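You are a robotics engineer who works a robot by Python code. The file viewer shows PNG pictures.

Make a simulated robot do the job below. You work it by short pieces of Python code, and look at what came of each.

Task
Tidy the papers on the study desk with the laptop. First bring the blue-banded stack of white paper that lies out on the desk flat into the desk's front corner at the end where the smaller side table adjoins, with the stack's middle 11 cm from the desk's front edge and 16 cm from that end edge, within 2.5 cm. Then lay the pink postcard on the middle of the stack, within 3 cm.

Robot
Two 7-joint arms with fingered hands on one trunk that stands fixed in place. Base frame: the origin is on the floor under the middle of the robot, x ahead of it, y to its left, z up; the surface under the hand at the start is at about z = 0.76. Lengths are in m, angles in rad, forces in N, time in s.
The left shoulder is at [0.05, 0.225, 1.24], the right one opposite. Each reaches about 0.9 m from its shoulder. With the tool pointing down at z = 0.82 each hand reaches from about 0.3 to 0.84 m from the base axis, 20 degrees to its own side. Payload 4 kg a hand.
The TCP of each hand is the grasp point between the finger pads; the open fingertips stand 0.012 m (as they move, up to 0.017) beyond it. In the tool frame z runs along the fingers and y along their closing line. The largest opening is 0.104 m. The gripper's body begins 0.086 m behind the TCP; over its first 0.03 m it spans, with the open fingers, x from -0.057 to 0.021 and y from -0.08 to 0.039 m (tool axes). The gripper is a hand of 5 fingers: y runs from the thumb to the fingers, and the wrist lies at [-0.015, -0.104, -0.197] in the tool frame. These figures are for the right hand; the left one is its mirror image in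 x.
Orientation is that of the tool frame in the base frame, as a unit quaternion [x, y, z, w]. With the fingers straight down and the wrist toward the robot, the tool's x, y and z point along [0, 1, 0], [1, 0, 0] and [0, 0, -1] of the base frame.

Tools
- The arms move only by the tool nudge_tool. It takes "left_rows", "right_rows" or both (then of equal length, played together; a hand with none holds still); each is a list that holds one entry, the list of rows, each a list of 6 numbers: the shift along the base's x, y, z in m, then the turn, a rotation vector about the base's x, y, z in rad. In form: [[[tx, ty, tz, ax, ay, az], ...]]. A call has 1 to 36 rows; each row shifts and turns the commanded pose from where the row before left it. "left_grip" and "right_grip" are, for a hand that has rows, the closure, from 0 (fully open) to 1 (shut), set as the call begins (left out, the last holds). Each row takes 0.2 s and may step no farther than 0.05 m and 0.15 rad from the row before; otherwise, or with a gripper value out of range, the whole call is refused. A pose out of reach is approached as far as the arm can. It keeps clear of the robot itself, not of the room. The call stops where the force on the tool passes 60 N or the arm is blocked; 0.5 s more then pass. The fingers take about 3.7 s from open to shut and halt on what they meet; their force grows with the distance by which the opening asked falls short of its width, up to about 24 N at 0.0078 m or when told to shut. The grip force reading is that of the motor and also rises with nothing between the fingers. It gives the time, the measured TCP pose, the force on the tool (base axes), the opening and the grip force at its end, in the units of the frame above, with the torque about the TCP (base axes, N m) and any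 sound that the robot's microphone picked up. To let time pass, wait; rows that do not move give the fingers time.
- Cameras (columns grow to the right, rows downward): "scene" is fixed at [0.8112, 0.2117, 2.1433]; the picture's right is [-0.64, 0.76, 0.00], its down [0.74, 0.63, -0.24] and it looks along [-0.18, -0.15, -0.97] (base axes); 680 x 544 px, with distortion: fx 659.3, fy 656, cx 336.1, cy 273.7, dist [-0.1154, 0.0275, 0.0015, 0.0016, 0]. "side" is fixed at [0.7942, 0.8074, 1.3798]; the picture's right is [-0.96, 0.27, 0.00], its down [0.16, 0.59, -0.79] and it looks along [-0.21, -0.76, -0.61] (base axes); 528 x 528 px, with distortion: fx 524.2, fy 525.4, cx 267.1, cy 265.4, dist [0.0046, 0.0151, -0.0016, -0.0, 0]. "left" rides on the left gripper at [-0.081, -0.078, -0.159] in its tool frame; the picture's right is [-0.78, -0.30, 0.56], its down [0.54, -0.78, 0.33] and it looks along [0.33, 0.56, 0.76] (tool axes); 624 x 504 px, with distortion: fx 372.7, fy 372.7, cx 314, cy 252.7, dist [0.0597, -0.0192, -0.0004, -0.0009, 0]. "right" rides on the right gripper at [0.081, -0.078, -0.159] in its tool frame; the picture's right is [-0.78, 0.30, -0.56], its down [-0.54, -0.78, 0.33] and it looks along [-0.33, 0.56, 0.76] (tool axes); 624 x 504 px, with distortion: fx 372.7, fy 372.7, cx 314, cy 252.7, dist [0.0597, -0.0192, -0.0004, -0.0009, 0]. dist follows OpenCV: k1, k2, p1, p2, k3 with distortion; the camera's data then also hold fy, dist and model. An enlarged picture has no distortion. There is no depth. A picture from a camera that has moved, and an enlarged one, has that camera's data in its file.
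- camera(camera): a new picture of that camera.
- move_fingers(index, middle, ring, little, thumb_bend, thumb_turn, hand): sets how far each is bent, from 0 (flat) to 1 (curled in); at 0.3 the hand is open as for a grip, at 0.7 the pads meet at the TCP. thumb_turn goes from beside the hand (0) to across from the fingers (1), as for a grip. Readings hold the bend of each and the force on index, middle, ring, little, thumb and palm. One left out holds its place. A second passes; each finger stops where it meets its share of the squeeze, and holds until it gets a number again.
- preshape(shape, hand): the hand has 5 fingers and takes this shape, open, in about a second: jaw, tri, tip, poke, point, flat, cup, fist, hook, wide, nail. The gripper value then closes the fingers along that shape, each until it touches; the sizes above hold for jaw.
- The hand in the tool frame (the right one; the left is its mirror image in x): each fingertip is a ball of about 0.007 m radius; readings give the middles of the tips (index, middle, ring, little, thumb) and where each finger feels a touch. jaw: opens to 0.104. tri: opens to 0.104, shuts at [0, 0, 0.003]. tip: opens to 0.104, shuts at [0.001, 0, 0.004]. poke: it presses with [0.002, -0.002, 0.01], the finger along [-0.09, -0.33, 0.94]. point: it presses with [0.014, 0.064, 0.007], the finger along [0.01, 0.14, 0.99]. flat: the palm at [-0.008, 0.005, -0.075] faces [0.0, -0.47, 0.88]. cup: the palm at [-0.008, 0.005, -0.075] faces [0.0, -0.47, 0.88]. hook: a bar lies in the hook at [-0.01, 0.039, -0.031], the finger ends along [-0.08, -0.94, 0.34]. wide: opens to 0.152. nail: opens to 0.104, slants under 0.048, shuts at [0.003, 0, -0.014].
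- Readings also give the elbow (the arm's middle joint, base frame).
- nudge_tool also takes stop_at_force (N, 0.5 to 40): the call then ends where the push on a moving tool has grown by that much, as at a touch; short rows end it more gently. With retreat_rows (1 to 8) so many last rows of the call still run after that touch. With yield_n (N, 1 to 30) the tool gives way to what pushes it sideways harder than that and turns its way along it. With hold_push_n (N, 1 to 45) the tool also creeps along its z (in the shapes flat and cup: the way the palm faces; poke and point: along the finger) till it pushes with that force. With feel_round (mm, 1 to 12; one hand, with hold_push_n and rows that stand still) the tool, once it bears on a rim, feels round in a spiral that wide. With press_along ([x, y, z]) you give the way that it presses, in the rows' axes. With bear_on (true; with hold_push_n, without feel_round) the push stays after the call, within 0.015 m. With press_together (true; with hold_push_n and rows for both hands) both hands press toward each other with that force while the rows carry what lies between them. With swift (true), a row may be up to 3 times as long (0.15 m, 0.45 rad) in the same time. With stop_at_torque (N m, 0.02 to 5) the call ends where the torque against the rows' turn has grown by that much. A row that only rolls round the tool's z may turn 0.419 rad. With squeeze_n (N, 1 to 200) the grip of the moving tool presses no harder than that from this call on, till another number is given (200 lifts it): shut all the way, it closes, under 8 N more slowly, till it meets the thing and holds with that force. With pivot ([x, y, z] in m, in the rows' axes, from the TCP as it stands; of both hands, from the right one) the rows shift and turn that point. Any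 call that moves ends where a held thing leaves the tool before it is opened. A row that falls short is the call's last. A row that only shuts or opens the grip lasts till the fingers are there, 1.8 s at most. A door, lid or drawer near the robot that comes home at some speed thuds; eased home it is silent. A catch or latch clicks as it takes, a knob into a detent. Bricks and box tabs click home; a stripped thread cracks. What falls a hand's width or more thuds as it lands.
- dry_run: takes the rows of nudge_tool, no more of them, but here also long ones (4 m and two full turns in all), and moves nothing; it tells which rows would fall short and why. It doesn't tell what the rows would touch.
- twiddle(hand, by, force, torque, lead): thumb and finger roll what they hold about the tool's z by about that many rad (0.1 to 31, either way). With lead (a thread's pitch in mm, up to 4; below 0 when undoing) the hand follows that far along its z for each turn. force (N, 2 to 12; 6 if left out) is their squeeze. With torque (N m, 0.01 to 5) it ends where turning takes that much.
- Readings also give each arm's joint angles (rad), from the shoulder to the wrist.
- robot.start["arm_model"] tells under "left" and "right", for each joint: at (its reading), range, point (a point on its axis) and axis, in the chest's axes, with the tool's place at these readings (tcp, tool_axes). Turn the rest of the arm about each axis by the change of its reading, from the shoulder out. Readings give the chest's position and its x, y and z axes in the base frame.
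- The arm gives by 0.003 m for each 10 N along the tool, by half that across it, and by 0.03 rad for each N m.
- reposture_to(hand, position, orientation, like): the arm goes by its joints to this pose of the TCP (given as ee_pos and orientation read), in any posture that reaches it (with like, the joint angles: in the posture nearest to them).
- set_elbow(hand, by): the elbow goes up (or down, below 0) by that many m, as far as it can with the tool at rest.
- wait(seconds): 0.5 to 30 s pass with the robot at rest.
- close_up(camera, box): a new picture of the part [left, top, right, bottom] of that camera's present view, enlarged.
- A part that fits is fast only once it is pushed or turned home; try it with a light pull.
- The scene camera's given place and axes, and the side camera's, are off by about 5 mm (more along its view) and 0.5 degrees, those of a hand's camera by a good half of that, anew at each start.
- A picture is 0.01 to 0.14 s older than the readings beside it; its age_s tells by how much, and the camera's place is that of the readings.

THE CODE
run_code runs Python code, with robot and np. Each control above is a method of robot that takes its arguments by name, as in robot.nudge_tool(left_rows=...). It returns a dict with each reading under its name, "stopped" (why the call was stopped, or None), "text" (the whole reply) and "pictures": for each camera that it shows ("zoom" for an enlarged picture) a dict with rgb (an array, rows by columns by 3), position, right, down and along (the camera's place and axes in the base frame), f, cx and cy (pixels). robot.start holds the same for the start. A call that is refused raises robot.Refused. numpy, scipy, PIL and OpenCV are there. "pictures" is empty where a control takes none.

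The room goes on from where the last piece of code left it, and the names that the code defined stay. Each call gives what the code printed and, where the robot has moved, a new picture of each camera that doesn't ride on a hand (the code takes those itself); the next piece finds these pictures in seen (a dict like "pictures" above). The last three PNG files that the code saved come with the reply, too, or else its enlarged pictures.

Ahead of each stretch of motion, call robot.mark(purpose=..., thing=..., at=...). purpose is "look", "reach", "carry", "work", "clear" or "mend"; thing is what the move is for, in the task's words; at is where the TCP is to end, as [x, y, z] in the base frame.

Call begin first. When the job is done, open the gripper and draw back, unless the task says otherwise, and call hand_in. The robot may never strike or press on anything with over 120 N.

Request:
begin()

```text
The code runs in /workdir/runs/start0.
t: 0.0
left_ee_pos: [0.5851, 0.2546, 0.9538]
left_orientation: [0.692, 0.722, 0.0, 0.0]
left_wrist_force: [-0.5, 0.3, 0.4]
left_torque: [-0.02, 0.05, 0.01]
left_width: 0.1039
left_gripper_force: 0.0
left_shape: jaw
left_bend: [0.3, 0.3, 0.3, 0.3, 0.3, 0.97]
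left_finger forces: [0.1, 0.0, 0.0, 0.0, 0.1, 0.0]
left_fingertips: [[-0.0056, 0.0581, 0.0032], [0.0113, 0.0585, 0.0036], [0.0282, 0.0596, -0.0002], [0.0426, 0.0581, -0.0192], [0.0003, -0.0591, 0.0021]]
left_joint angles: [0.538, 0.506, -0.326, 1.845, 0.414, -1.571, 0.445]
left_elbow: [0.2266, 0.3878, 0.9847]
right_ee_pos: [0.638, -0.1833, 0.9782]
right_orientation: [0.693, 0.721, 0.001, 0.0]
right_wrist_force: [-0.1, 0.5, -0.2]
right_torque: [0.0, 0.0, 0.01]
right_width: 0.1036
right_gripper_force: 0.1
right_shape: jaw
right_bend: [0.3, 0.3, 0.3, 0.3, 0.3, 0.97]
right_finger forces: [0.0, 0.0, 0.0, 0.0, 0.1, 0.0]
right_fingertips: [[0.0062, 0.0578, 0.0031], [-0.0111, 0.0591, 0.0036], [-0.0282, 0.0595, 0.0001], [-0.0436, 0.0567, -0.0193], [0.0001, -0.0591, 0.002]]
right_joint angles: [0.677, 0.218, -0.284, 1.66, 0.243, -1.621, 0.267]
right_elbow: [0.2806, -0.2939, 0.9876]
chest position: [0.0002, -0.0009, 1.2396]
chest axes: [[1.0, 0.0, 0.0], [0.0, 1.0, 0.0], [0.0, 0.0, 1.0]]
at 0 s; pictures: scene, side
```

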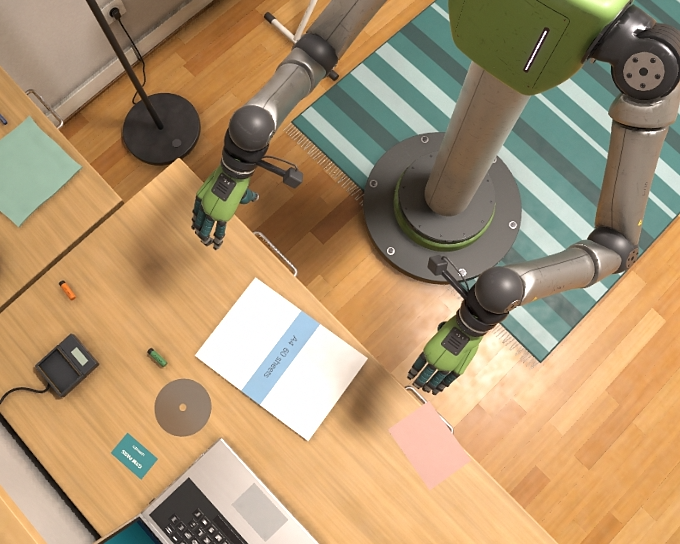

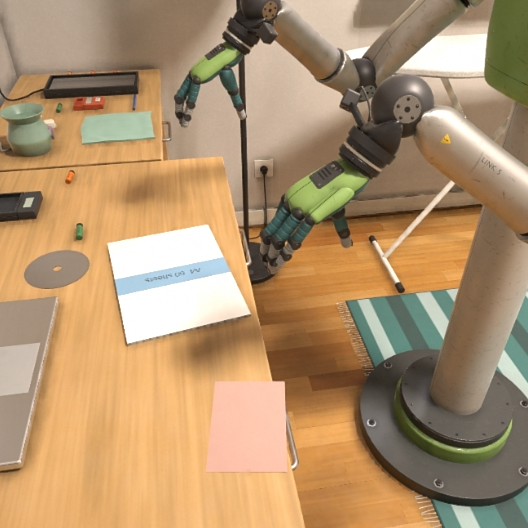

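```python
import cv2
from PIL import Image
print(robot.start.keys())
for k,v in robot.start['pictures'].items():
    print(k,{a:(b if a!='rgb' else b.shape) for a,b in v.items()})
print(robot.start['arm_model'])
s=robot.start['pictures']
Image.fromarray(s['scene']['rgb']).resize((1360,1088),Image.LANCZOS).save('a.png')
Image.fromarray(s['side']['rgb']).resize((1056,1056),Image.LANCZOS).save('b.png')
```

```text
dict_keys(['stopped', 'text', 't', 'left_ee_pos', 'left_orientation', 'left_wrist_force', 'left_torque', 'left_width', 'left_gripper_force', 'left_shape', 'left_bend', 'left_finger forces', 'left_fingertips', 'left_joint angles', 'left_elbow', 'right_ee_pos', 'right_orientation', 'right_wrist_force', 'right_torque', 'right_width', 'right_gripper_force', 'right_shape', 'right_bend', 'right_finger forces', 'right_fingertips', 'right_joint angles', 'right_elbow', 'chest position', 'chest axes', 'pictures', 'arm_model'])
scene {'position': array([0.8112, 0.2117, 2.1433]), 'right': array([-0.6446,  0.7645,  0.    ]), 'down': array([ 0.7426,  0.6262, -0.2375]), 'along': array([-0.1816, -0.1531, -0.9714]), 'f': 659.3, 'cx': 336.1, 'cy': 273.7, 'fy': 656.0, 'dist': array([-0.1154,  0.0275,  0.0015,  0.0016,  0.    ]), 'model': 'radial', 'age_s': 0.093, 'rgb': (544, 680, 3)}
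right {'position': array([ 0.5551, -0.1055,  1.1376]), 'right': array([ 0.3268, -0.7634,  0.5572]), 'down': array([-0.7547, -0.5656, -0.3324]), 'along': array([ 0.5689, -0.3118, -0.7609]), 'f': 372.7, 'cx': 314.0, 'cy': 252.7, 'fy': 372.7, 'dist': array([ 0.0597, -0.0192, -0.0004, -0.0009,  0.    ]), 'model': 'radial', 'age_s': 0.042, 'rgb': (504, 624, 3)}
left {'position': array([0.5113, 0.1705, 1.1115]), 'right': array([-0.2646, -0.7872, -0.5571]), 'down': array([-0.7983,  0.5028, -0.3314]), 'along': array([ 0.541 ,  0.3571, -0.7615]), 'f': 372.7, 'cx': 314.0, 'cy': 252.7, 'fy': 372.7, 'dist': array([ 0.0597, -0.0192, -0.0004, -0.0009,  0.    ]), 'model': 'radial', 'age_s': 0.02, 'rgb': (504, 624, 3)}
side {'position': array([0.7942, 0.8074, 1.3798]), 'right': array([-0.9642,  0.2651,  0.    ]), 'down': array([ 0.1619,  0.5888, -0.7919]), 'along': array([-0.2099, -0.7635, -0.6107]), 'f': 524.2, 'cx': 267.1, 'cy': 265.4, 'fy': 525.4, 'dist': array([ 0.0046,  0.0151, -0.0016, -0.    ,  0.    ]), 'model': 'radial', 'age_s': 0.063, 'rgb': (528, 528, 3)}
{'left': {'at': [0.53826, 0.50597, -0.32603, 1.84499, 0.41382, -1.5708, 0.44541], 'range': [[-1.15192, 2.96706], [-0.40143, 2.56563], [-2.56563, 2.56563], [0.03491, 2.51327], [-2.86234, 2.86234], [-2.00713, 2.00713], [-3.00197, 3.00197]], 'point': [[0.05, 0.155, 0.0], [0.05, 0.225, 0.0], [0.0971, 0.2759, -0.0789], [0.2248, 0.389, -0.2558], [0.3162, 0.3545, -0.211], [0.4819, 0.2646, -0.0893], [0.5149, 0.2659, -0.1332]], 'axis': [[0.0, -1.0, 0.0], [0.8586, 0.0, 0.5127], [-0.4485, -0.4847, 0.751], [-0.0395, -0.8286, -0.5584], [-0.7381, 0.4009, -0.5426], [-0.307, -0.9158, -0.2589], [-0.6007, -0.0246, 0.7991]], 'slides': [False, False, False, False, False, False, False], 'tcp': [0.5867, 0.2538, -0.2866], 'tool_axes': [[-0.041, 0.9992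, -0.0001], [0.9992, 0.041, -0.0007], [-0.0007, -0.0001, -1.0]]}, 'right': {'at': [0.67719, 0.21799, -0.28484, 1.66016, 0.24173, -1.62071, 0.26634], 'range': [[-1.15192, 2.96706], [-0.40143, 2.56563], [-2.56563, 2.56563], [0.03491, 2.51327], [-2.86234, 2.86234], [-2.00713, 2.00713], [-3.00197, 3.00197]], 'point': [[0.05, -0.155, 0.0], [0.05, -0.225, 0.0], [0.1142, -0.2477, -0.0799], [0.2799, -0.2952, -0.2552], [0.3703, -0.2681, -0.204], [0.5338, -0.2025, -0.0649], [0.5668, -0.2011, -0.1088]], 'axis': [[0.0, -1.0, 0.0], [-0.7793, 0.0, -0.6266], [0.6118, -0.2162, -0.7609], [0.089, -0.937, 0.3378], [0.7283, 0.2926, 0.6197], [0.2491, -0.9554, 0.1584], [0.6013, 0.0243, -0.7986]], 'slides': [False, False, False, False, False, False, False], 'tcp': [0.6375, -0.1832, -0.2621], 'tool_axes': [[-0.0404, 0.9992, 0.0], [0.9992, 0.0404, 0.0], [0.0, 0.0, -1.0]]}}
at 0 s; pictures: a.png, b.png
```

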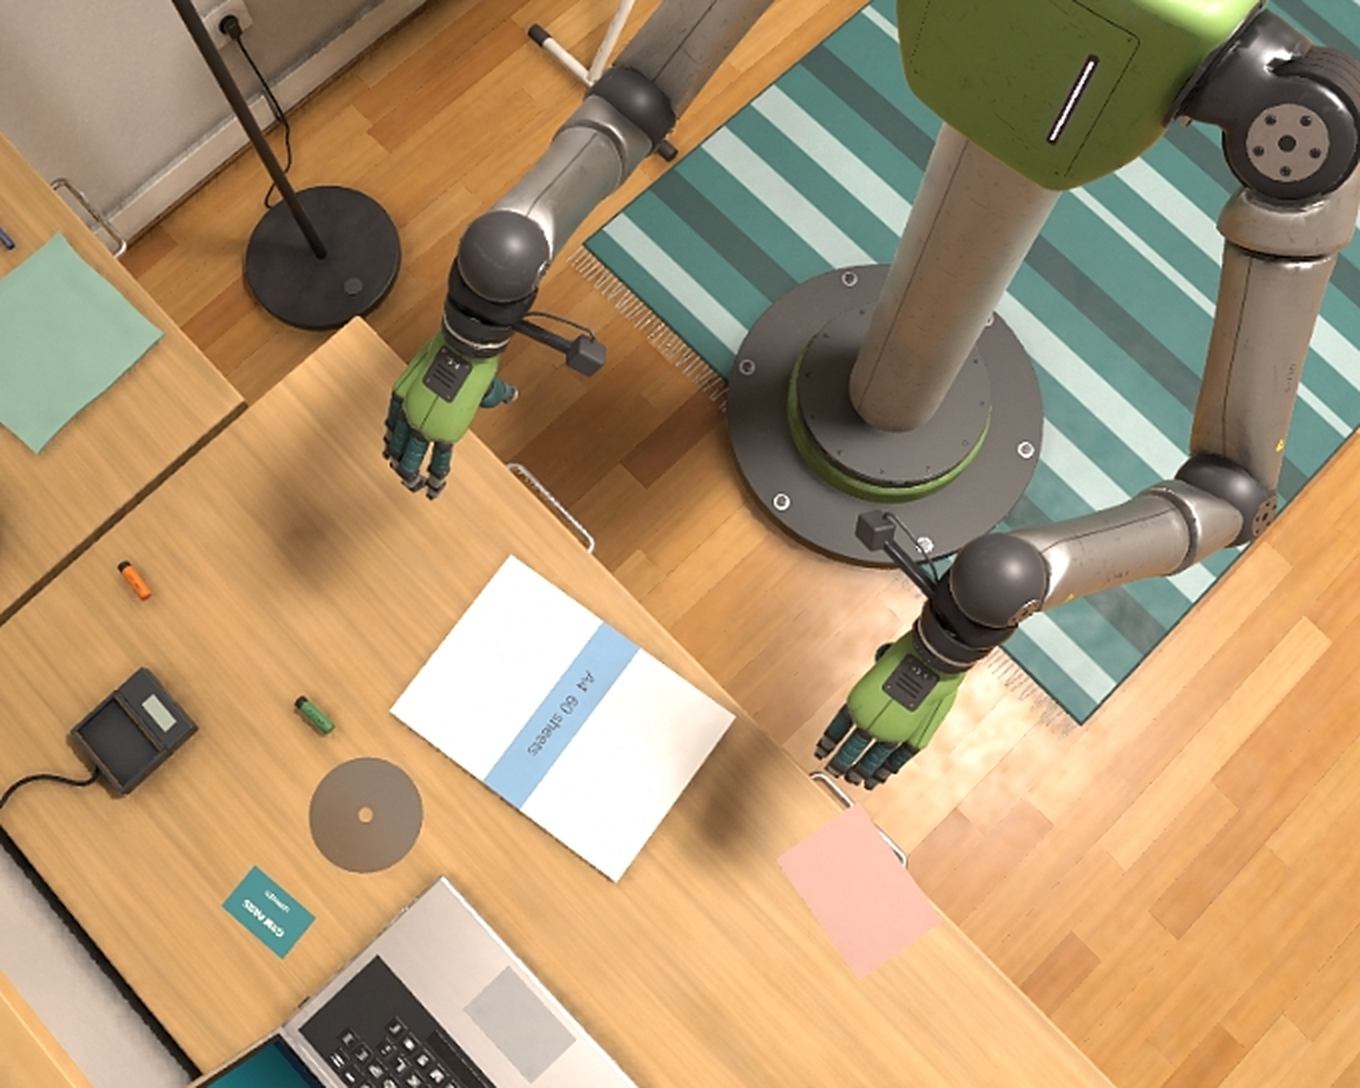

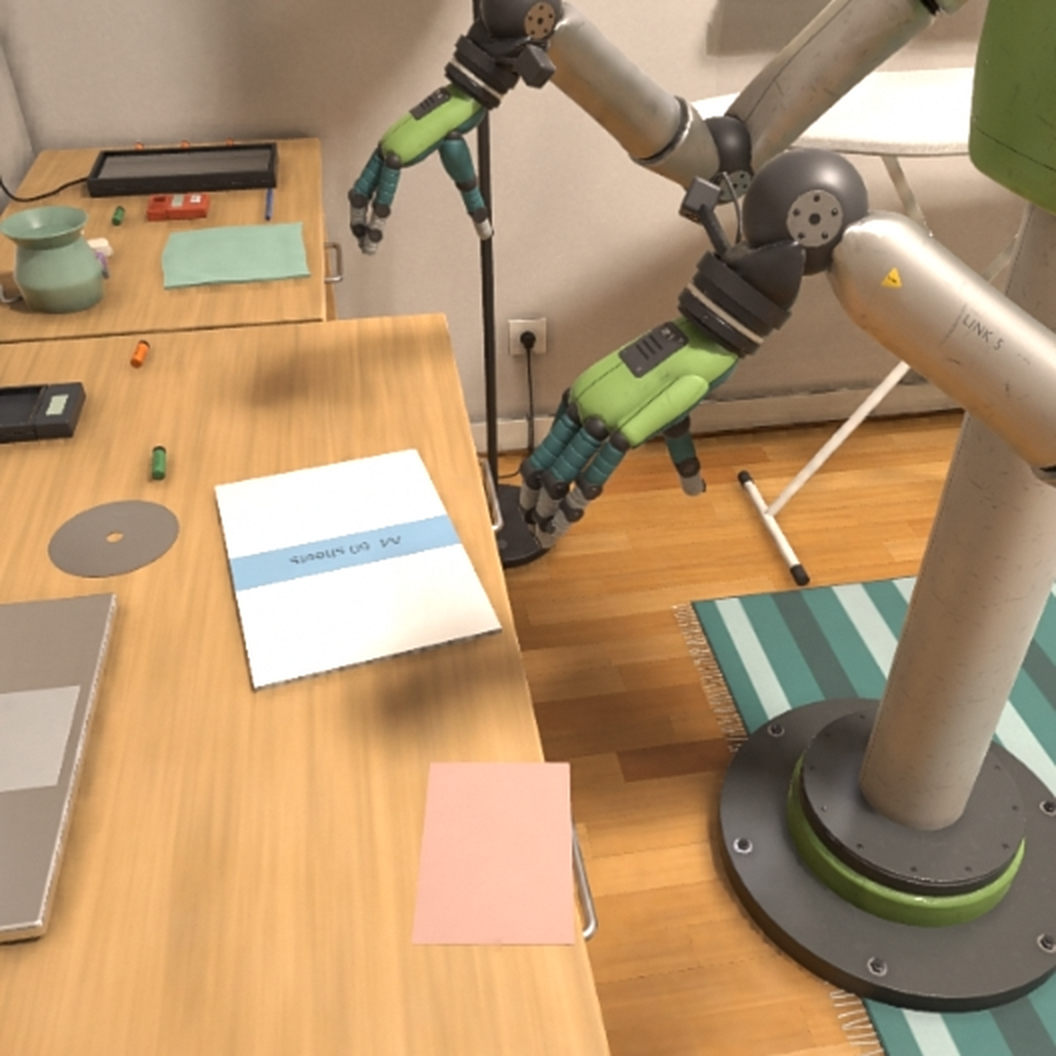

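```python
def ray(p,u,v):
    K=np.array([[p['f'],0,p['cx']],[0,p.get('fy',p['f']),p['cy']],[0,0,1]])
    d=p.get('dist',None)
    if d is None: d=np.zeros(5)
    xy=cv2.undistortPointsIter(np.array([[[u,v]]],float),K,np.array(d,float),None,None,(3,50,1e-9))[0,0]
    r=np.array(p['right'])*xy[0]+np.array(p['down'])*xy[1]+np.array(p['along'])
    return r/np.linalg.norm(r)
def onz(p,u,v,z):
    r=ray(p,u,v);o=np.array(p['position']);return o+r*(z-o[2])/r[2]
def proj(p,X):
    d=np.array(X)-p['position'];c=np.array([d@p['right'],d@p['down'],d@p['along']])
    K=np.array([[p['f'],0,p['cx']],[0,p.get('fy',p['f']),p['cy']],[0,0,1]])
    dd=p.get('dist',None)
    if dd is None: dd=np.zeros(5)
    return cv2.projectPoints(c.reshape(1,1,3),np.zeros(3),np.zeros(3),K,np.array(dd,float))[0][0,0]
def tri(obs):
    A=np.zeros((3,3));b=np.zeros(3)
    for p,u,v in obs:
        r=ray(p,u,v);M=np.eye(3)-np.outer(r,r);A+=M;b+=M@p['position']
    X=np.linalg.solve(A,b)
    return X,[round(float(np.linalg.norm(np.cross(X-p['position'],ray(p,u,v)))),4) for p,u,v in obs]
np.set_printoptions(precision=4,suppress=True)
z1=robot.close_up(camera='scene',box=[370,370,490,500])['pictures']['zoom']
z2=robot.close_up(camera='side',box=[190,360,320,490])['pictures']['zoom']
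print({a:(b if a!='rgb' else b.shape) for a,b in z1.items()})
Image.fromarray(z1['rgb']).save('a.png');Image.fromarray(z2['rgb']).save('b.png')
Image.fromarray(np.hstack([s['left']['rgb'],s['right']['rgb']])).save('c.png')
```

```text
{'position': array([0.8112, 0.2117, 2.1433]), 'right': array([-0.6446,  0.7645,  0.    ]), 'down': array([ 0.7426,  0.6262, -0.2375]), 'along': array([-0.1816, -0.1531, -0.9714]), 'f': 2673.0, 'cx': -46.2, 'cy': -393.2, 'age_s': 0.093, 'rgb': (545, 680, 3)}
at 0 s; pictures: a.png, b.png, c.png
```

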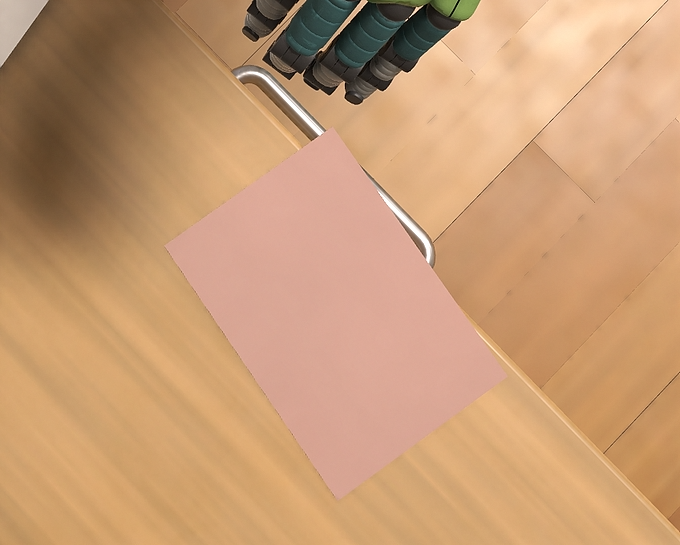

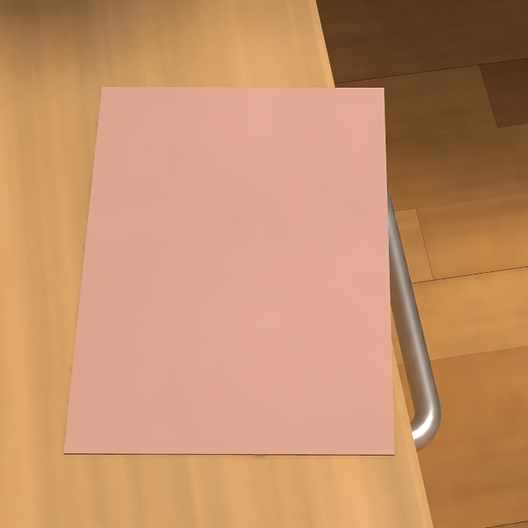

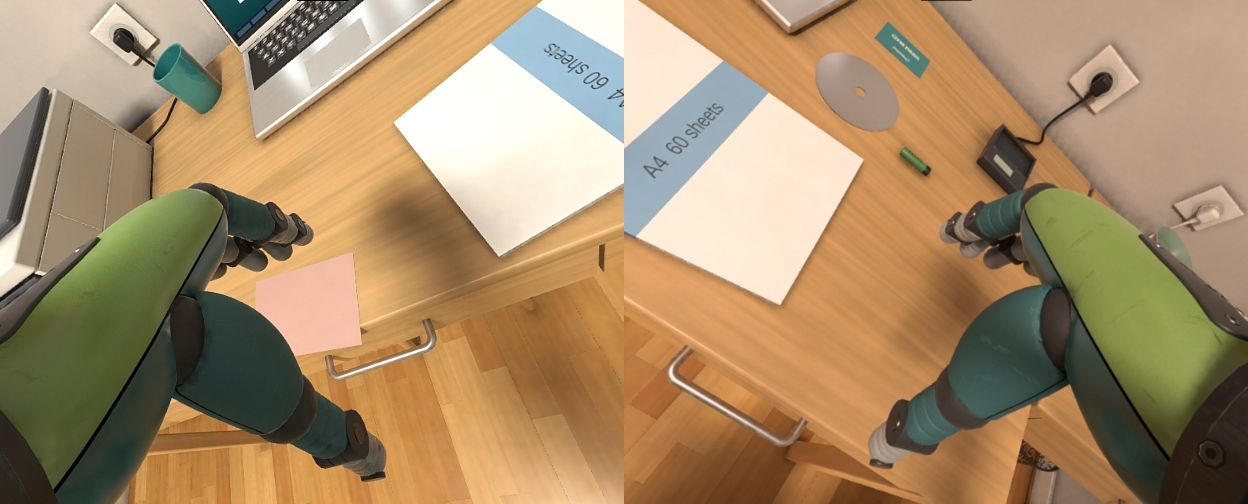

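```python
cs=[(333,128),(164,245.5),(338.5,499),(507.5,376)]
cd=[(384.5,87.5),(102,87),(64,453.5),(394.5,455.5)]
card=[]
for a,b in zip(cs,cd):
    X,e=tri([(z1,*a),(z2,*b)]);print(X,e,onz(z1,*a,0.76),onz(z2,*b,0.76));card.append(X)
z3=robot.close_up(camera='scene',box=[180,265,380,450])['pictures']['zoom']
z4=robot.close_up(camera='side',box=[95,200,265,370])['pictures']['zoom']
z5=robot.close_up(camera='scene',box=[90,140,230,250])['pictures']['zoom']
z6=robot.close_up(camera='side',box=[140,110,250,220])['pictures']['zoom']
Image.fromarray(z3['rgb']).save('a.png');Image.fromarray(z4['rgb']).save('b.png')
Image.fromarray(np.hstack([z5['rgb'][:528],z6['rgb'][:528]])).save('c.png');print(z5['rgb'].shape)
```

```text
[0.6347 0.3172 0.763 ] [0.0026, 0.0026] [0.6369 0.317  0.76  ] [0.6313 0.3149 0.76  ]
[0.7349 0.288  0.7613] [0.0026, 0.0026] [0.7374 0.2879 0.76  ] [0.7322 0.2869 0.76  ]
[0.7741 0.4299 0.7617] [0.0023, 0.0023] [0.7763 0.4302 0.76  ] [0.7717 0.4289 0.76  ]
[0.6741 0.4584 0.7624] [0.0024, 0.0024] [0.6763 0.4584 0.76  ] [0.6713 0.4572 0.76  ]
(545, 680, 3)
at 0 s; pictures: a.png, b.png, c.png
```

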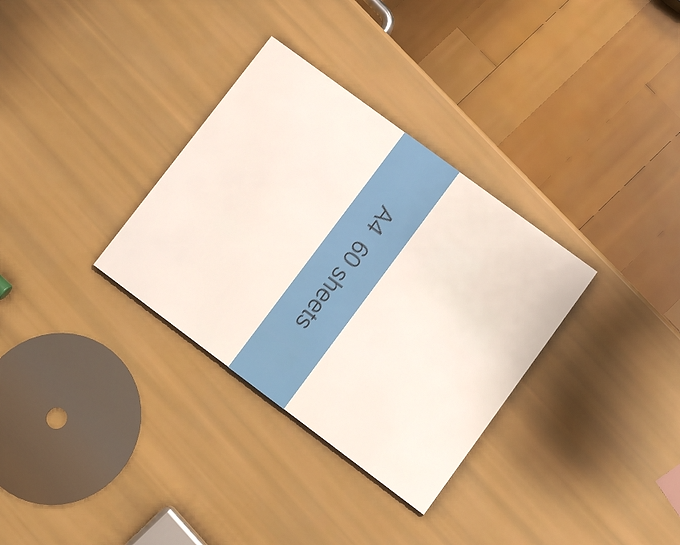

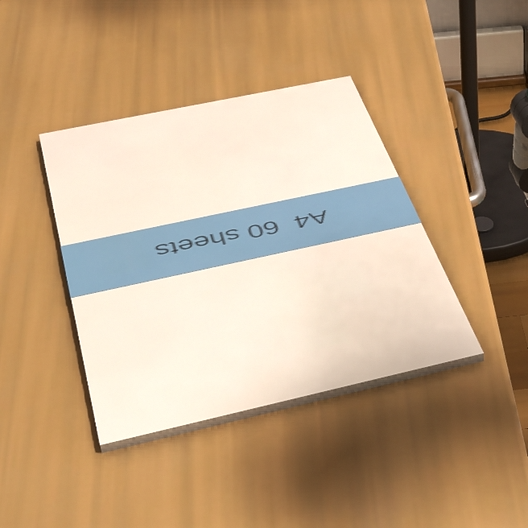

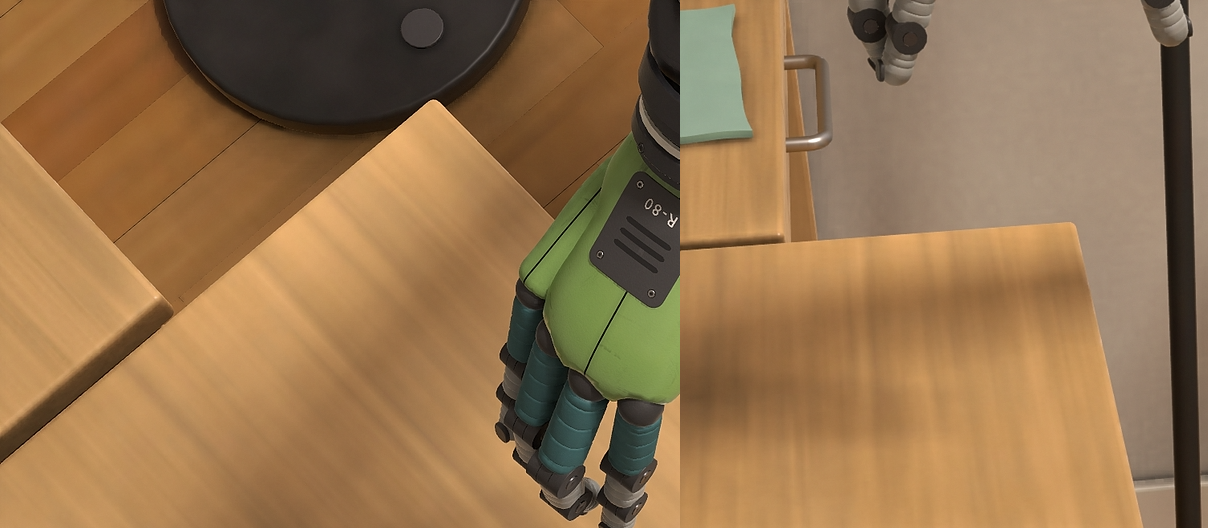

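```python
ss=[(272,36.5),(93,264.5),(423.5,515),(597.5,271.5)]
sd=[(350.5,76),(39,134),(100,445),(484,353)]
sR=[(780-624,303),(863-624,159),None,None]
sL=[None,None,(394,123),(499.5,255)]
stack=[]
for a,b,r,l in zip(ss,sd,sR,sL):
    X,e=tri([(z3,*a),(z4,*b)]);print(X,e,onz(z3,*a,0.766),onz(z4,*b,0.766), onz(s['right'],*r,0.766) if r else onz(s['left'],*l,0.766));stack.append(X)
stack=np.array(stack);print(stack.mean(0),[np.linalg.norm(stack[i]-stack[i-1]) for i in range(4)])
X,e=tri([(z5,434,97),(z6,1075-680,221.5)]);print('corner',X,e,onz(z5,434,97,.76),onz(z6,1075-680,221.5,.76))
print('end edge',onz(z5,0,464,.76),onz(z5,175,315,.76),onz(z6,0,250,.76))
print('front edge',onz(z5,553,215,.76),onz(z6,1142-680,527,.76),onz(z3,357,0,.76),onz(z3,679,335,.76),onz(z1,679,533,.76),onz(z1,158,0,.76),onz(z2,316,0,.76),onz(z2,430,527,.76), onz(s['scene'],554,543,.76),onz(s['side'],303,527,.76))
print('card L',onz(s['left'],353,252.5,.76),onz(s['left'],361.5,345,.76))
for n,(u,v) in dict(green=(157,357),orange=(67,290),cd=(183,407),lap=(221,439),charger=(98,364)).items(): print(n,onz(s['scene'],u,v,.765))
```

```text
[ 0.6693 -0.1326  0.7649] [0.0023, 0.0023] [ 0.6718 -0.1325  0.766 ] [ 0.6672 -0.131   0.766 ] [ 0.6736 -0.1296  0.766 ]
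[ 0.8785 -0.1189  0.7646] [0.0027, 0.0027] [ 0.8812 -0.1184  0.766 ] [ 0.8756 -0.1168  0.766 ] [ 0.881 -0.114  0.766]
[0.8573 0.178  0.7657] [0.0029, 0.0029] [0.8601 0.1781 0.766 ] [0.8544 0.1782 0.766 ] [0.8541 0.1778 0.766 ]
[0.6482 0.1634 0.7661] [0.0022, 0.0022] [0.6504 0.1631 0.766 ] [0.646  0.1633 0.766 ] [0.6465 0.1615 0.766 ]
[0.7633 0.0225 0.7653] [np.float64(0.29670036163330193), np.float64(0.20965744044041182), np.float64(0.29763411181796545), np.float64(0.20956070302690752)]
corner [ 0.5713 -0.46    0.7569] [0.002, 0.002] [ 0.5738 -0.4586  0.76  ] [ 0.5704 -0.4539  0.76  ]
end edge [ 0.84   -0.4867  0.76  ] [ 0.7342 -0.4759  0.76  ] [ 0.7832 -0.4766  0.76  ]
front edge [ 0.5814 -0.3732  0.76  ] [ 0.6032 -0.1408  0.76  ] [ 0.6091 -0.104   0.76  ] [0.6471 0.2366 0.76  ] [0.681  0.5679 0.76  ] [0.644  0.2081 0.76  ] [0.6443 0.2667 0.76  ] [0.6678 0.4828 0.76  ] [0.6988 0.691  0.76  ] [0.6738 0.5286 0.76  ]
card L [0.7316 0.2882 0.76  ] [0.6307 0.3171 0.76  ]
green [ 0.9361 -0.1775  0.765 ]
orange [ 0.9605 -0.4316  0.765 ]
cd [ 0.9765 -0.0641  0.765 ]
lap [0.9732 0.0398 0.765 ]
charger [ 1.0301 -0.2641  0.765 ]
at 0 s; pictures: none, as the robot has not moved
```

```python
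from scipy.spatial.transform import Rotation as R, Slerp
def ori(yaw,pitch=90,roll=0):
    # yaw of hand heading (deg), pitch of tool z below horizontal, thumb on the near/lower side
    a=np.radians(yaw);t=np.radians(pitch)
    h=np.array([np.cos(a),np.sin(a),0]);up=np.array([0,0,1.])
    z=h*np.cos(t)-up*np.sin(t);y=h*np.sin(t)+up*np.cos(t);x=np.cross(y,z)
    return R.from_matrix(np.c_[x,y,z])*R.from_rotvec([0,0,np.radians(roll)])
last=robot.start
def pose(h): return np.array(last[h+'_ee_pos']),R.from_quat(last[h+'_orientation'])
def longrows(h,wps):
    p,r=pose(h);rows=[]
    for q,o in wps:
        rows.append(list(map(float,np.r_[np.array(q)-p,(o*r.inv()).as_rotvec()])));p,r=np.array(q),o
    return rows
def dry(h,wps):
    print(robot.dry_run(**{h+'_rows':[longrows(h,wps)]})['text'])
for q in [(0.763,0.0225),(0.75,-0.04),(0.742,-0.06),(0.735,-0.05)]:
    print(q);dry('right',[((*q,0.80),ori(12)),((*q,0.772),ori(12)),((0.66,-0.38,0.772),ori(2))])
print('handle L',tri([(z1,250,72),(s['left'],433,343)]),tri([(z1,431,252),(s['left'],333,375),(z2,432,425)]))
print('handle R',tri([(s['scene'],296,271),(s['right'],672-624,372)]),tri([(s['scene'],259,234),(s['right'],785-624,443)]))
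za=robot.close_up(camera='side',box=[165,25,265,135])['pictures']['zoom']
zb=robot.close_up(camera='side',box=[250,150,380,285])['pictures']['zoom']
Image.fromarray(np.hstack([za['rgb'],zb['rgb']])).save('a.png')
```

```text
(0.763, 0.0225)
right hand would fall short: row 1, 2 (row 1: the arm is stretched; short by 0.016 m and 0.017 rad; another posture of the arm reaches the last pose)
right fingertips at the last pose, as now bent (base frame): [[0.717, -0.372, 0.769], [0.719, -0.389, 0.768], [0.719, -0.406, 0.772], [0.718, -0.421, 0.791], [0.601, -0.382, 0.77]]
(0.75, -0.04)
every row is in reach
right fingertips at the last pose, as now bent (base frame): [[0.717, -0.372, 0.769], [0.719, -0.389, 0.768], [0.719, -0.406, 0.772], [0.718, -0.421, 0.791], [0.601, -0.382, 0.77]]
(0.742, -0.06)
every row is in reach
right fingertips at the last pose, as now bent (base frame): [[0.717, -0.372, 0.769], [0.719, -0.389, 0.768], [0.719, -0.406, 0.772], [0.718, -0.421, 0.791], [0.601, -0.382, 0.77]]
(0.735, -0.05)
every row is in reach
right fingertips at the last pose, as now bent (base frame): [[0.717, -0.372, 0.769], [0.719, -0.389, 0.768], [0.719, -0.406, 0.772], [0.718, -0.421, 0.791], [0.601, -0.382, 0.77]]
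handle L (array([0.6295, 0.2717, 0.6588]), [0.0005, 0.0005]) (array([0.6409, 0.4032, 0.6777]), [0.003, 0.0006, 0.0025])
handle R (array([ 0.5935, -0.0908,  0.6912]), [0.0001, 0.0001]) (array([ 0.5793, -0.2207,  0.6731]), [0.0011, 0.0011])
at 0 s; pictures: scene, side, a.png
```

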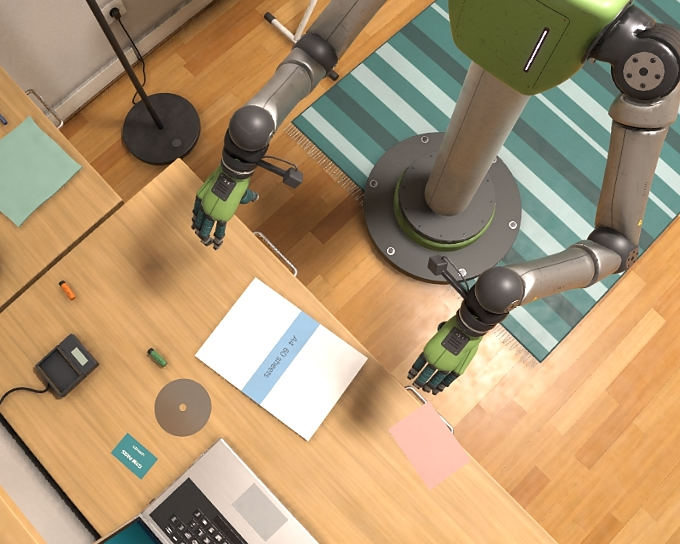

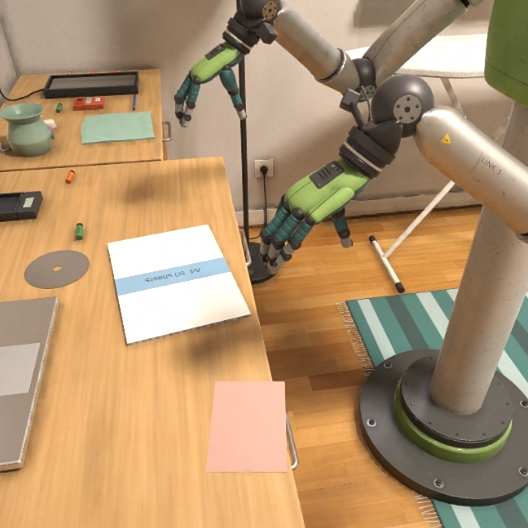

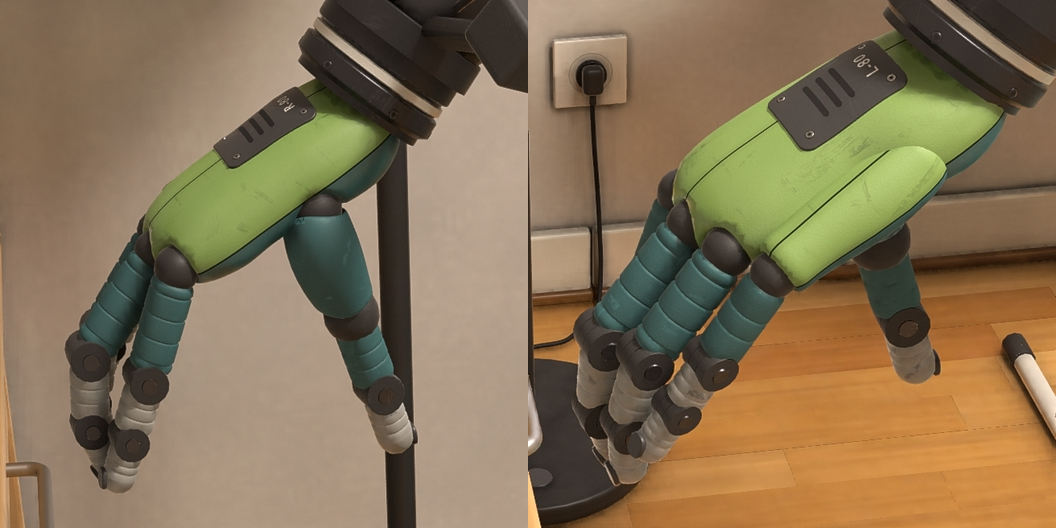

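```python
cmd={h:pose(h) for h in ('left','right')}
def ease(n,k=None):
    # trapezoid-like profile, n rows
    k=k or max(1,min(3,n//3))
    w=np.array([min(1,(i+.5)/k,(n-i-.5)/k) for i in range(n)]);return np.cumsum(w)/w.sum()
def bez(P,t):
    P=[np.array(p,float) for p in P]
    while len(P)>1:P=[a*(1-t)+b*t for a,b in zip(P[:-1],P[1:])]
    return P[0]
def path(h,pts,o,n,start=None,k=None,rot=(0,1)):
    p0,r0=start or cmd[h]
    o=o if o is not None else r0
    dv=(o*r0.inv()).as_rotvec();rows=[];p,r=p0,r0
    for t in ease(n,k):
        q=bez([p0]+list(pts),t);u=np.clip((t-rot[0])/(rot[1]-rot[0]),0,1);rr=R.from_rotvec(dv*u)*r0
        rows.append(list(map(float,np.r_[q-p,(rr*r.inv()).as_rotvec()])));p,r=q,rr
    a=np.array(rows);assert np.linalg.norm(a[:,:3],axis=1).max()<0.05 and np.linalg.norm(a[:,3:],axis=1).max()<0.15,(np.linalg.norm(a[:,:3],axis=1).max(),np.linalg.norm(a[:,3:],axis=1).max())
    return rows
def show(hs=('left','right')):
    print('t',last['t'],'stopped',last['stopped'])
    for h in hs:
        print(h,{k[len(h)+1:]:v for k,v in last.items() if k.startswith(h)})
def go(**kw):
    global last
    hs=[h for h in ('left','right') if h+'_rows' in kw]
    for h in hs: kw[h+'_rows']=[kw[h+'_rows']]
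    last=robot.nudge_tool(**kw)
    for h in hs: cmd[h]=pose(h)
    show(hs)
    print([l for l in last['text'].split('\n') if not l.startswith(('left_','right_','chest','t:'))])
Z=[0.]*6
tgt=[0.745,-0.05,0.79]
robot.mark(purpose='reach',thing='blue-banded stack of white paper',at=[0.745,-0.05,0.78])
go(right_rows=path('right',[(0.735,-0.06,0.90),tgt],ori(12),11),right_grip=0.2)
za=robot.close_up(camera='side',box=[100,170,270,340])['pictures']['zoom']
Image.fromarray(za['rgb']).save('a.png')
```

```text
t 2.7 stopped None
right {'ee_pos': [0.7445, -0.0493, 0.7883], 'orientation': [0.628, 0.778, -0.001, 0.001], 'wrist_force': [0.2, -0.7, 0.6], 'torque': [0.04, -0.01, 0.02], 'width': 0.0878, 'gripper_force': 0.1, 'shape': 'jaw', 'bend': [0.36, 0.38, 0.38, 0.41, 0.37, 0.99], 'finger forces': [0.0, 0.0, 0.0, 0.1, 0.0, 0.1], 'fingertips': [[0.0057, 0.0471, 0.0057], [-0.0111, 0.048, 0.0042], [-0.0275, 0.0496, -0.0011], [-0.0417, 0.0453, -0.0133], [0.0004, -0.0486, 0.0032]], 'joint angles': [0.953, -0.026, -0.721, 0.583, 0.403, -0.799, 0.26], 'elbow': [0.3434, -0.2028, 1.0532], "joints allow a turn about the tool's z of": [0.698, -0.349]}
["right joints allow a turn about the tool's z of: [0.698, -0.349]"]
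at 3 s; pictures: scene, side, a.png
```

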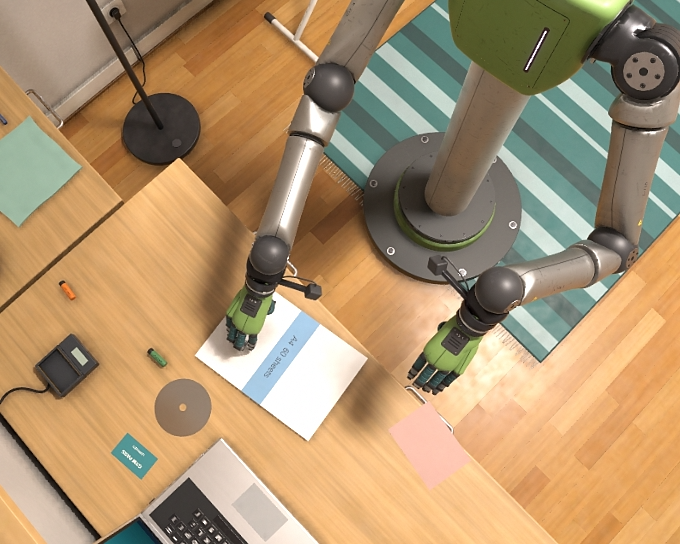

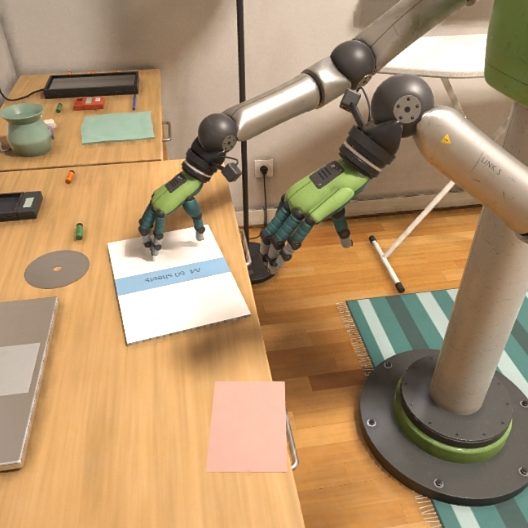

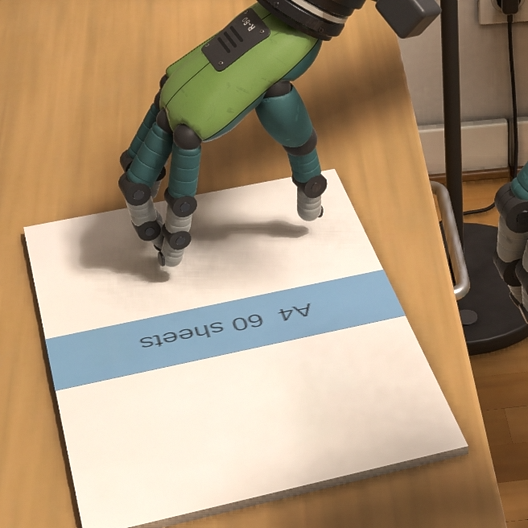

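```python
go(right_rows=path('right',[(0.7445,-0.0493,0.783)],ori(12,89),3)+[Z]*4,hold_push_n=10)
```

```text
t 4.6 stopped None
right {'ee_pos': [0.7475, -0.0476, 0.7773], 'orientation': [0.63, 0.777, 0.008, 0.006], 'wrist_force': [2.1, -0.2, 8.5], 'mean force': [2.06, 0.24, 9.22], 'torque': [-0.02, 0.19, -0.05], 'width': 0.0838, 'gripper_force': 0.1, 'shape': 'jaw', 'bend': [0.38, 0.39, 0.38, 0.41, 0.37, 0.98], 'finger forces': [0.0, 3.1, 0.0, 0.1, 6.2, 0.1], 'fingertips': [[0.0066, 0.048, 0.0034], [-0.0111, 0.048, 0.0042], [-0.0275, 0.0496, -0.0011], [-0.0418, 0.0466, -0.0143], [0.0001, -0.0509, 0.0026]], 'touch': [None, [-0.0087, 0.0485, 0.0124], None, None, [0.0033, -0.0567, 0.0097]], 'joint angles': [0.955, -0.049, -0.719, 0.517, 0.393, -0.733, 0.26], 'elbow': [0.345, -0.1938, 1.0506], "joints allow a turn about the tool's z of": [0.524, -0.349]}
["right joints allow a turn about the tool's z of: [0.524, -0.349]"]
at 5 s; pictures: scene, side
```

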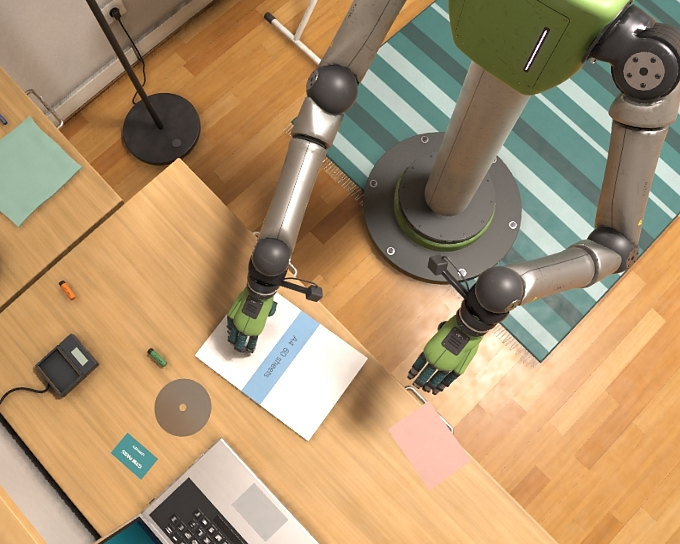

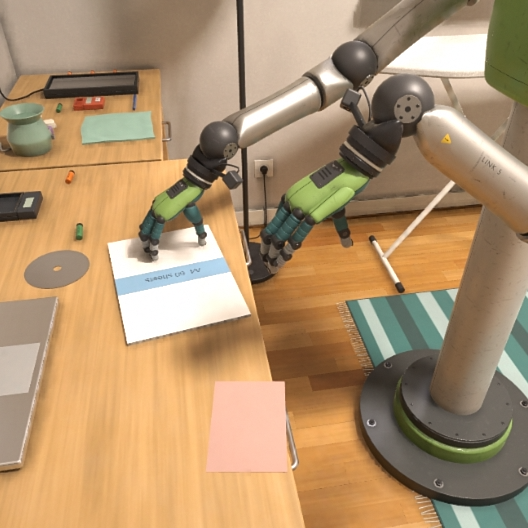

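```python
ang=np.radians(-6.03);N=np.array([np.cos(ang),np.sin(ang)]);U=np.array([-np.sin(ang),np.cos(ang)])
C0=np.array([0.5724,-0.4585]) # desk corner as the scene camera sees it
T=C0+0.11*N+0.16*U
c_now=np.array([0.7659,0.0226])
p0=cmd['right'][0]
rot=R.from_euler('z',-10.15,degrees=True)
endp=np.r_[T,0]+rot.apply(np.r_[p0[:2]-c_now,0]);endp[2]=p0[2]
print(T,endp)
robot.mark(purpose='carry',thing='blue-banded stack of white paper',at=list(map(float,endp)))
mid=p0+(endp-p0)*0.5
go(right_rows=path('right',[mid],R.from_euler('z',-6,degrees=True)*cmd['right'][1],13),hold_push_n=10)
za=robot.close_up(camera='scene',box=[110,170,340,400])['pictures']['zoom']
Image.fromarray(za['rgb']).save('a.png')
```

```text
[ 0.6986 -0.3109] [ 0.6681 -0.3768  0.7773]
t 7.7 stopped None
right {'ee_pos': [0.707, -0.2099, 0.7708], 'orientation': [0.671, 0.741, 0.007, 0.003], 'wrist_force': [0.8, 4.1, 9.5], 'torque': [0.02, 0.46, -0.13], 'width': 0.0832, 'gripper_force': 0.1, 'shape': 'jaw', 'bend': [0.38, 0.38, 0.38, 0.38, 0.38, 0.98], 'finger forces': [0.1, 1.3, 0.0, 0.0, 9.4, 0.0], 'fingertips': [[0.0063, 0.0493, 0.0045], [-0.0115, 0.0491, 0.0044], [-0.0275, 0.0496, -0.0011], [-0.0425, 0.0498, -0.0148], [0.0007, -0.0493, 0.003]], 'touch': [None, [-0.0096, 0.0501, 0.0119], None, None, [0.0039, -0.0556, 0.01]], 'joint angles': [0.723, 0.318, -0.616, 0.997, 0.461, -0.88, 0.257], 'elbow': [0.2834, -0.3244, 0.9962], "joints allow a turn about the tool's z of": [1.396, -0.873]}
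["right joints allow a turn about the tool's z of: [1.396, -0.873]"]
at 8 s; pictures: scene, side, a.png
```

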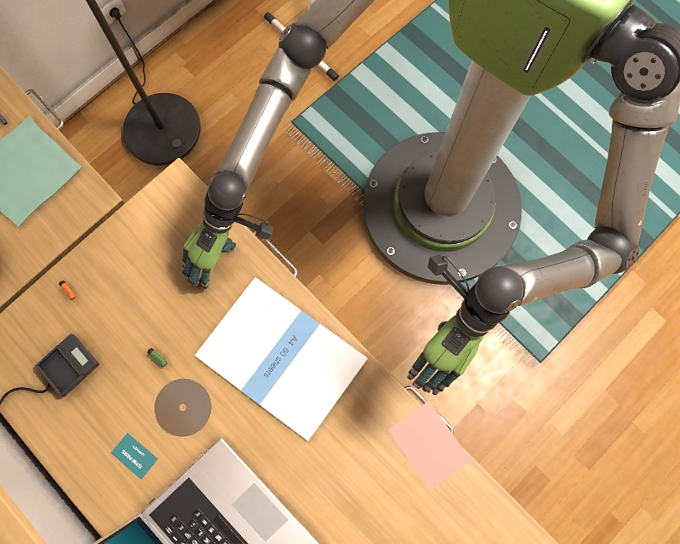

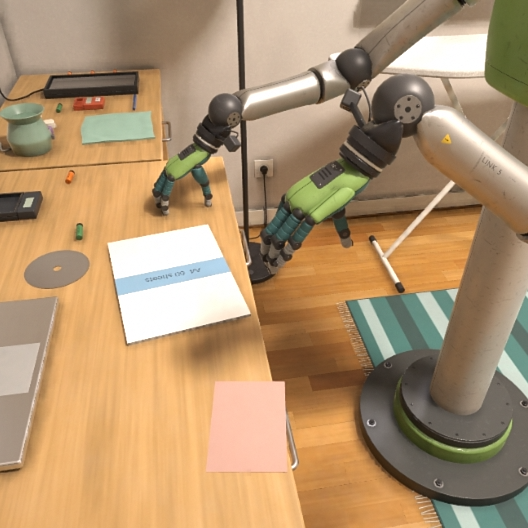

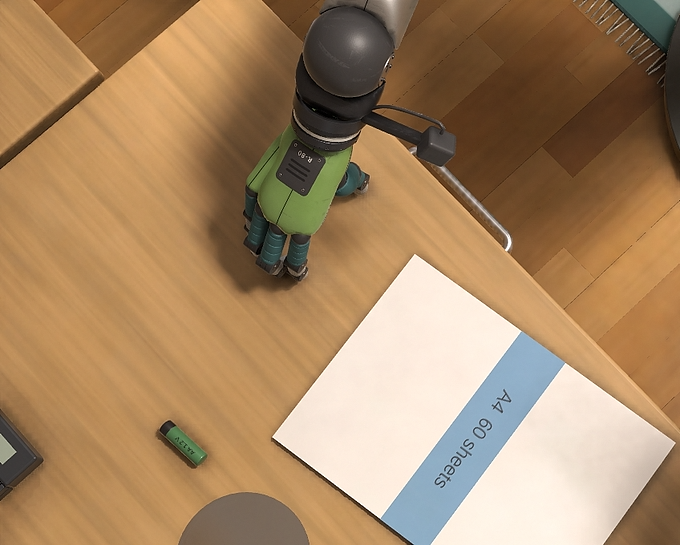

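```python
tgt=[0.661,-0.012,0.795]
robot.mark(purpose='mend',thing='blue-banded stack of white paper',at=[0.661,-0.012,0.755])
p=cmd['right'][0]
go(right_rows=path('right',[p+[0,0,0.06],(0.665,-0.04,0.82),tgt],ori(15),10))
last=robot.preshape(shape='flat',hand='right');show(['right'])
za=robot.close_up(camera='side',box=[100,150,300,350])['pictures']['zoom']
Image.fromarray(za['rgb']).save('a.png')
def tips(h):
    p,r=pose(h);return p+r.apply(np.array(last[h+'_fingertips']))
print(tips('right'))
```

```text
t 10.1 stopped None
right {'ee_pos': [0.6601, -0.0153, 0.7899], 'orientation': [0.609, 0.793, 0.0, 0.004], 'wrist_force': [-0.3, 0.7, -0.1], 'torque': [0.01, 0.01, 0.01], 'width': 0.0856, 'gripper_force': 0.0, 'shape': 'jaw', 'bend': [0.38, 0.38, 0.38, 0.38, 0.37, 0.98], 'finger forces': [0.0, 0.0, 0.1, 0.1, 0.0, 0.0], 'fingertips': [[0.0063, 0.0493, 0.0045], [-0.0115, 0.0491, 0.0044], [-0.0275, 0.0496, -0.0011], [-0.0425, 0.0498, -0.0148], [0.0, -0.0502, 0.0022]], 'joint angles': [0.698, 0.079, -0.742, 1.131, 0.248, -1.035, 0.412], 'elbow': [0.2846, -0.2407, 0.9819], "joints allow a turn about the tool's z of": [1.222, -1.222]}
["right joints allow a turn about the tool's z of: [1.222, -1.222]"]
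t 11.0 stopped None
right {'ee_pos': [0.6603, -0.0156, 0.7901], 'orientation': [0.609, 0.793, 0.0, 0.004], 'wrist_force': [-0.2, -0.1, -0.1], 'torque': [0.02, 0.04, 0.02], 'width': 0.0959, 'gripper_force': 0.0, 'shape': 'flat', 'bend': [0.02, 0.04, 0.06, 0.03, 0.32, 0.14], 'finger forces': [0.1, 0.1, 0.0, 0.0, 0.1, 0.1], 'fingertips': [[0.0108, 0.0943, -0.0213], [-0.011, 0.1013, -0.0143], [-0.0313, 0.0915, -0.0166], [-0.0536, 0.0737, -0.0337], [0.048, 0.0528, -0.0461]], 'joint angles': [0.698, 0.079, -0.74, 1.131, 0.248, -1.035, 0.412], 'elbow': [0.2846, -0.2407, 0.9819]}
[[ 0.7485  0.0193  0.8118]
 [ 0.7609 -0.      0.805 ]
 [ 0.7567 -0.0221  0.8073]
 [ 0.7451 -0.0482  0.8245]
 [ 0.6986  0.0446  0.8362]]
at 11 s; pictures: scene, side, a.png
```

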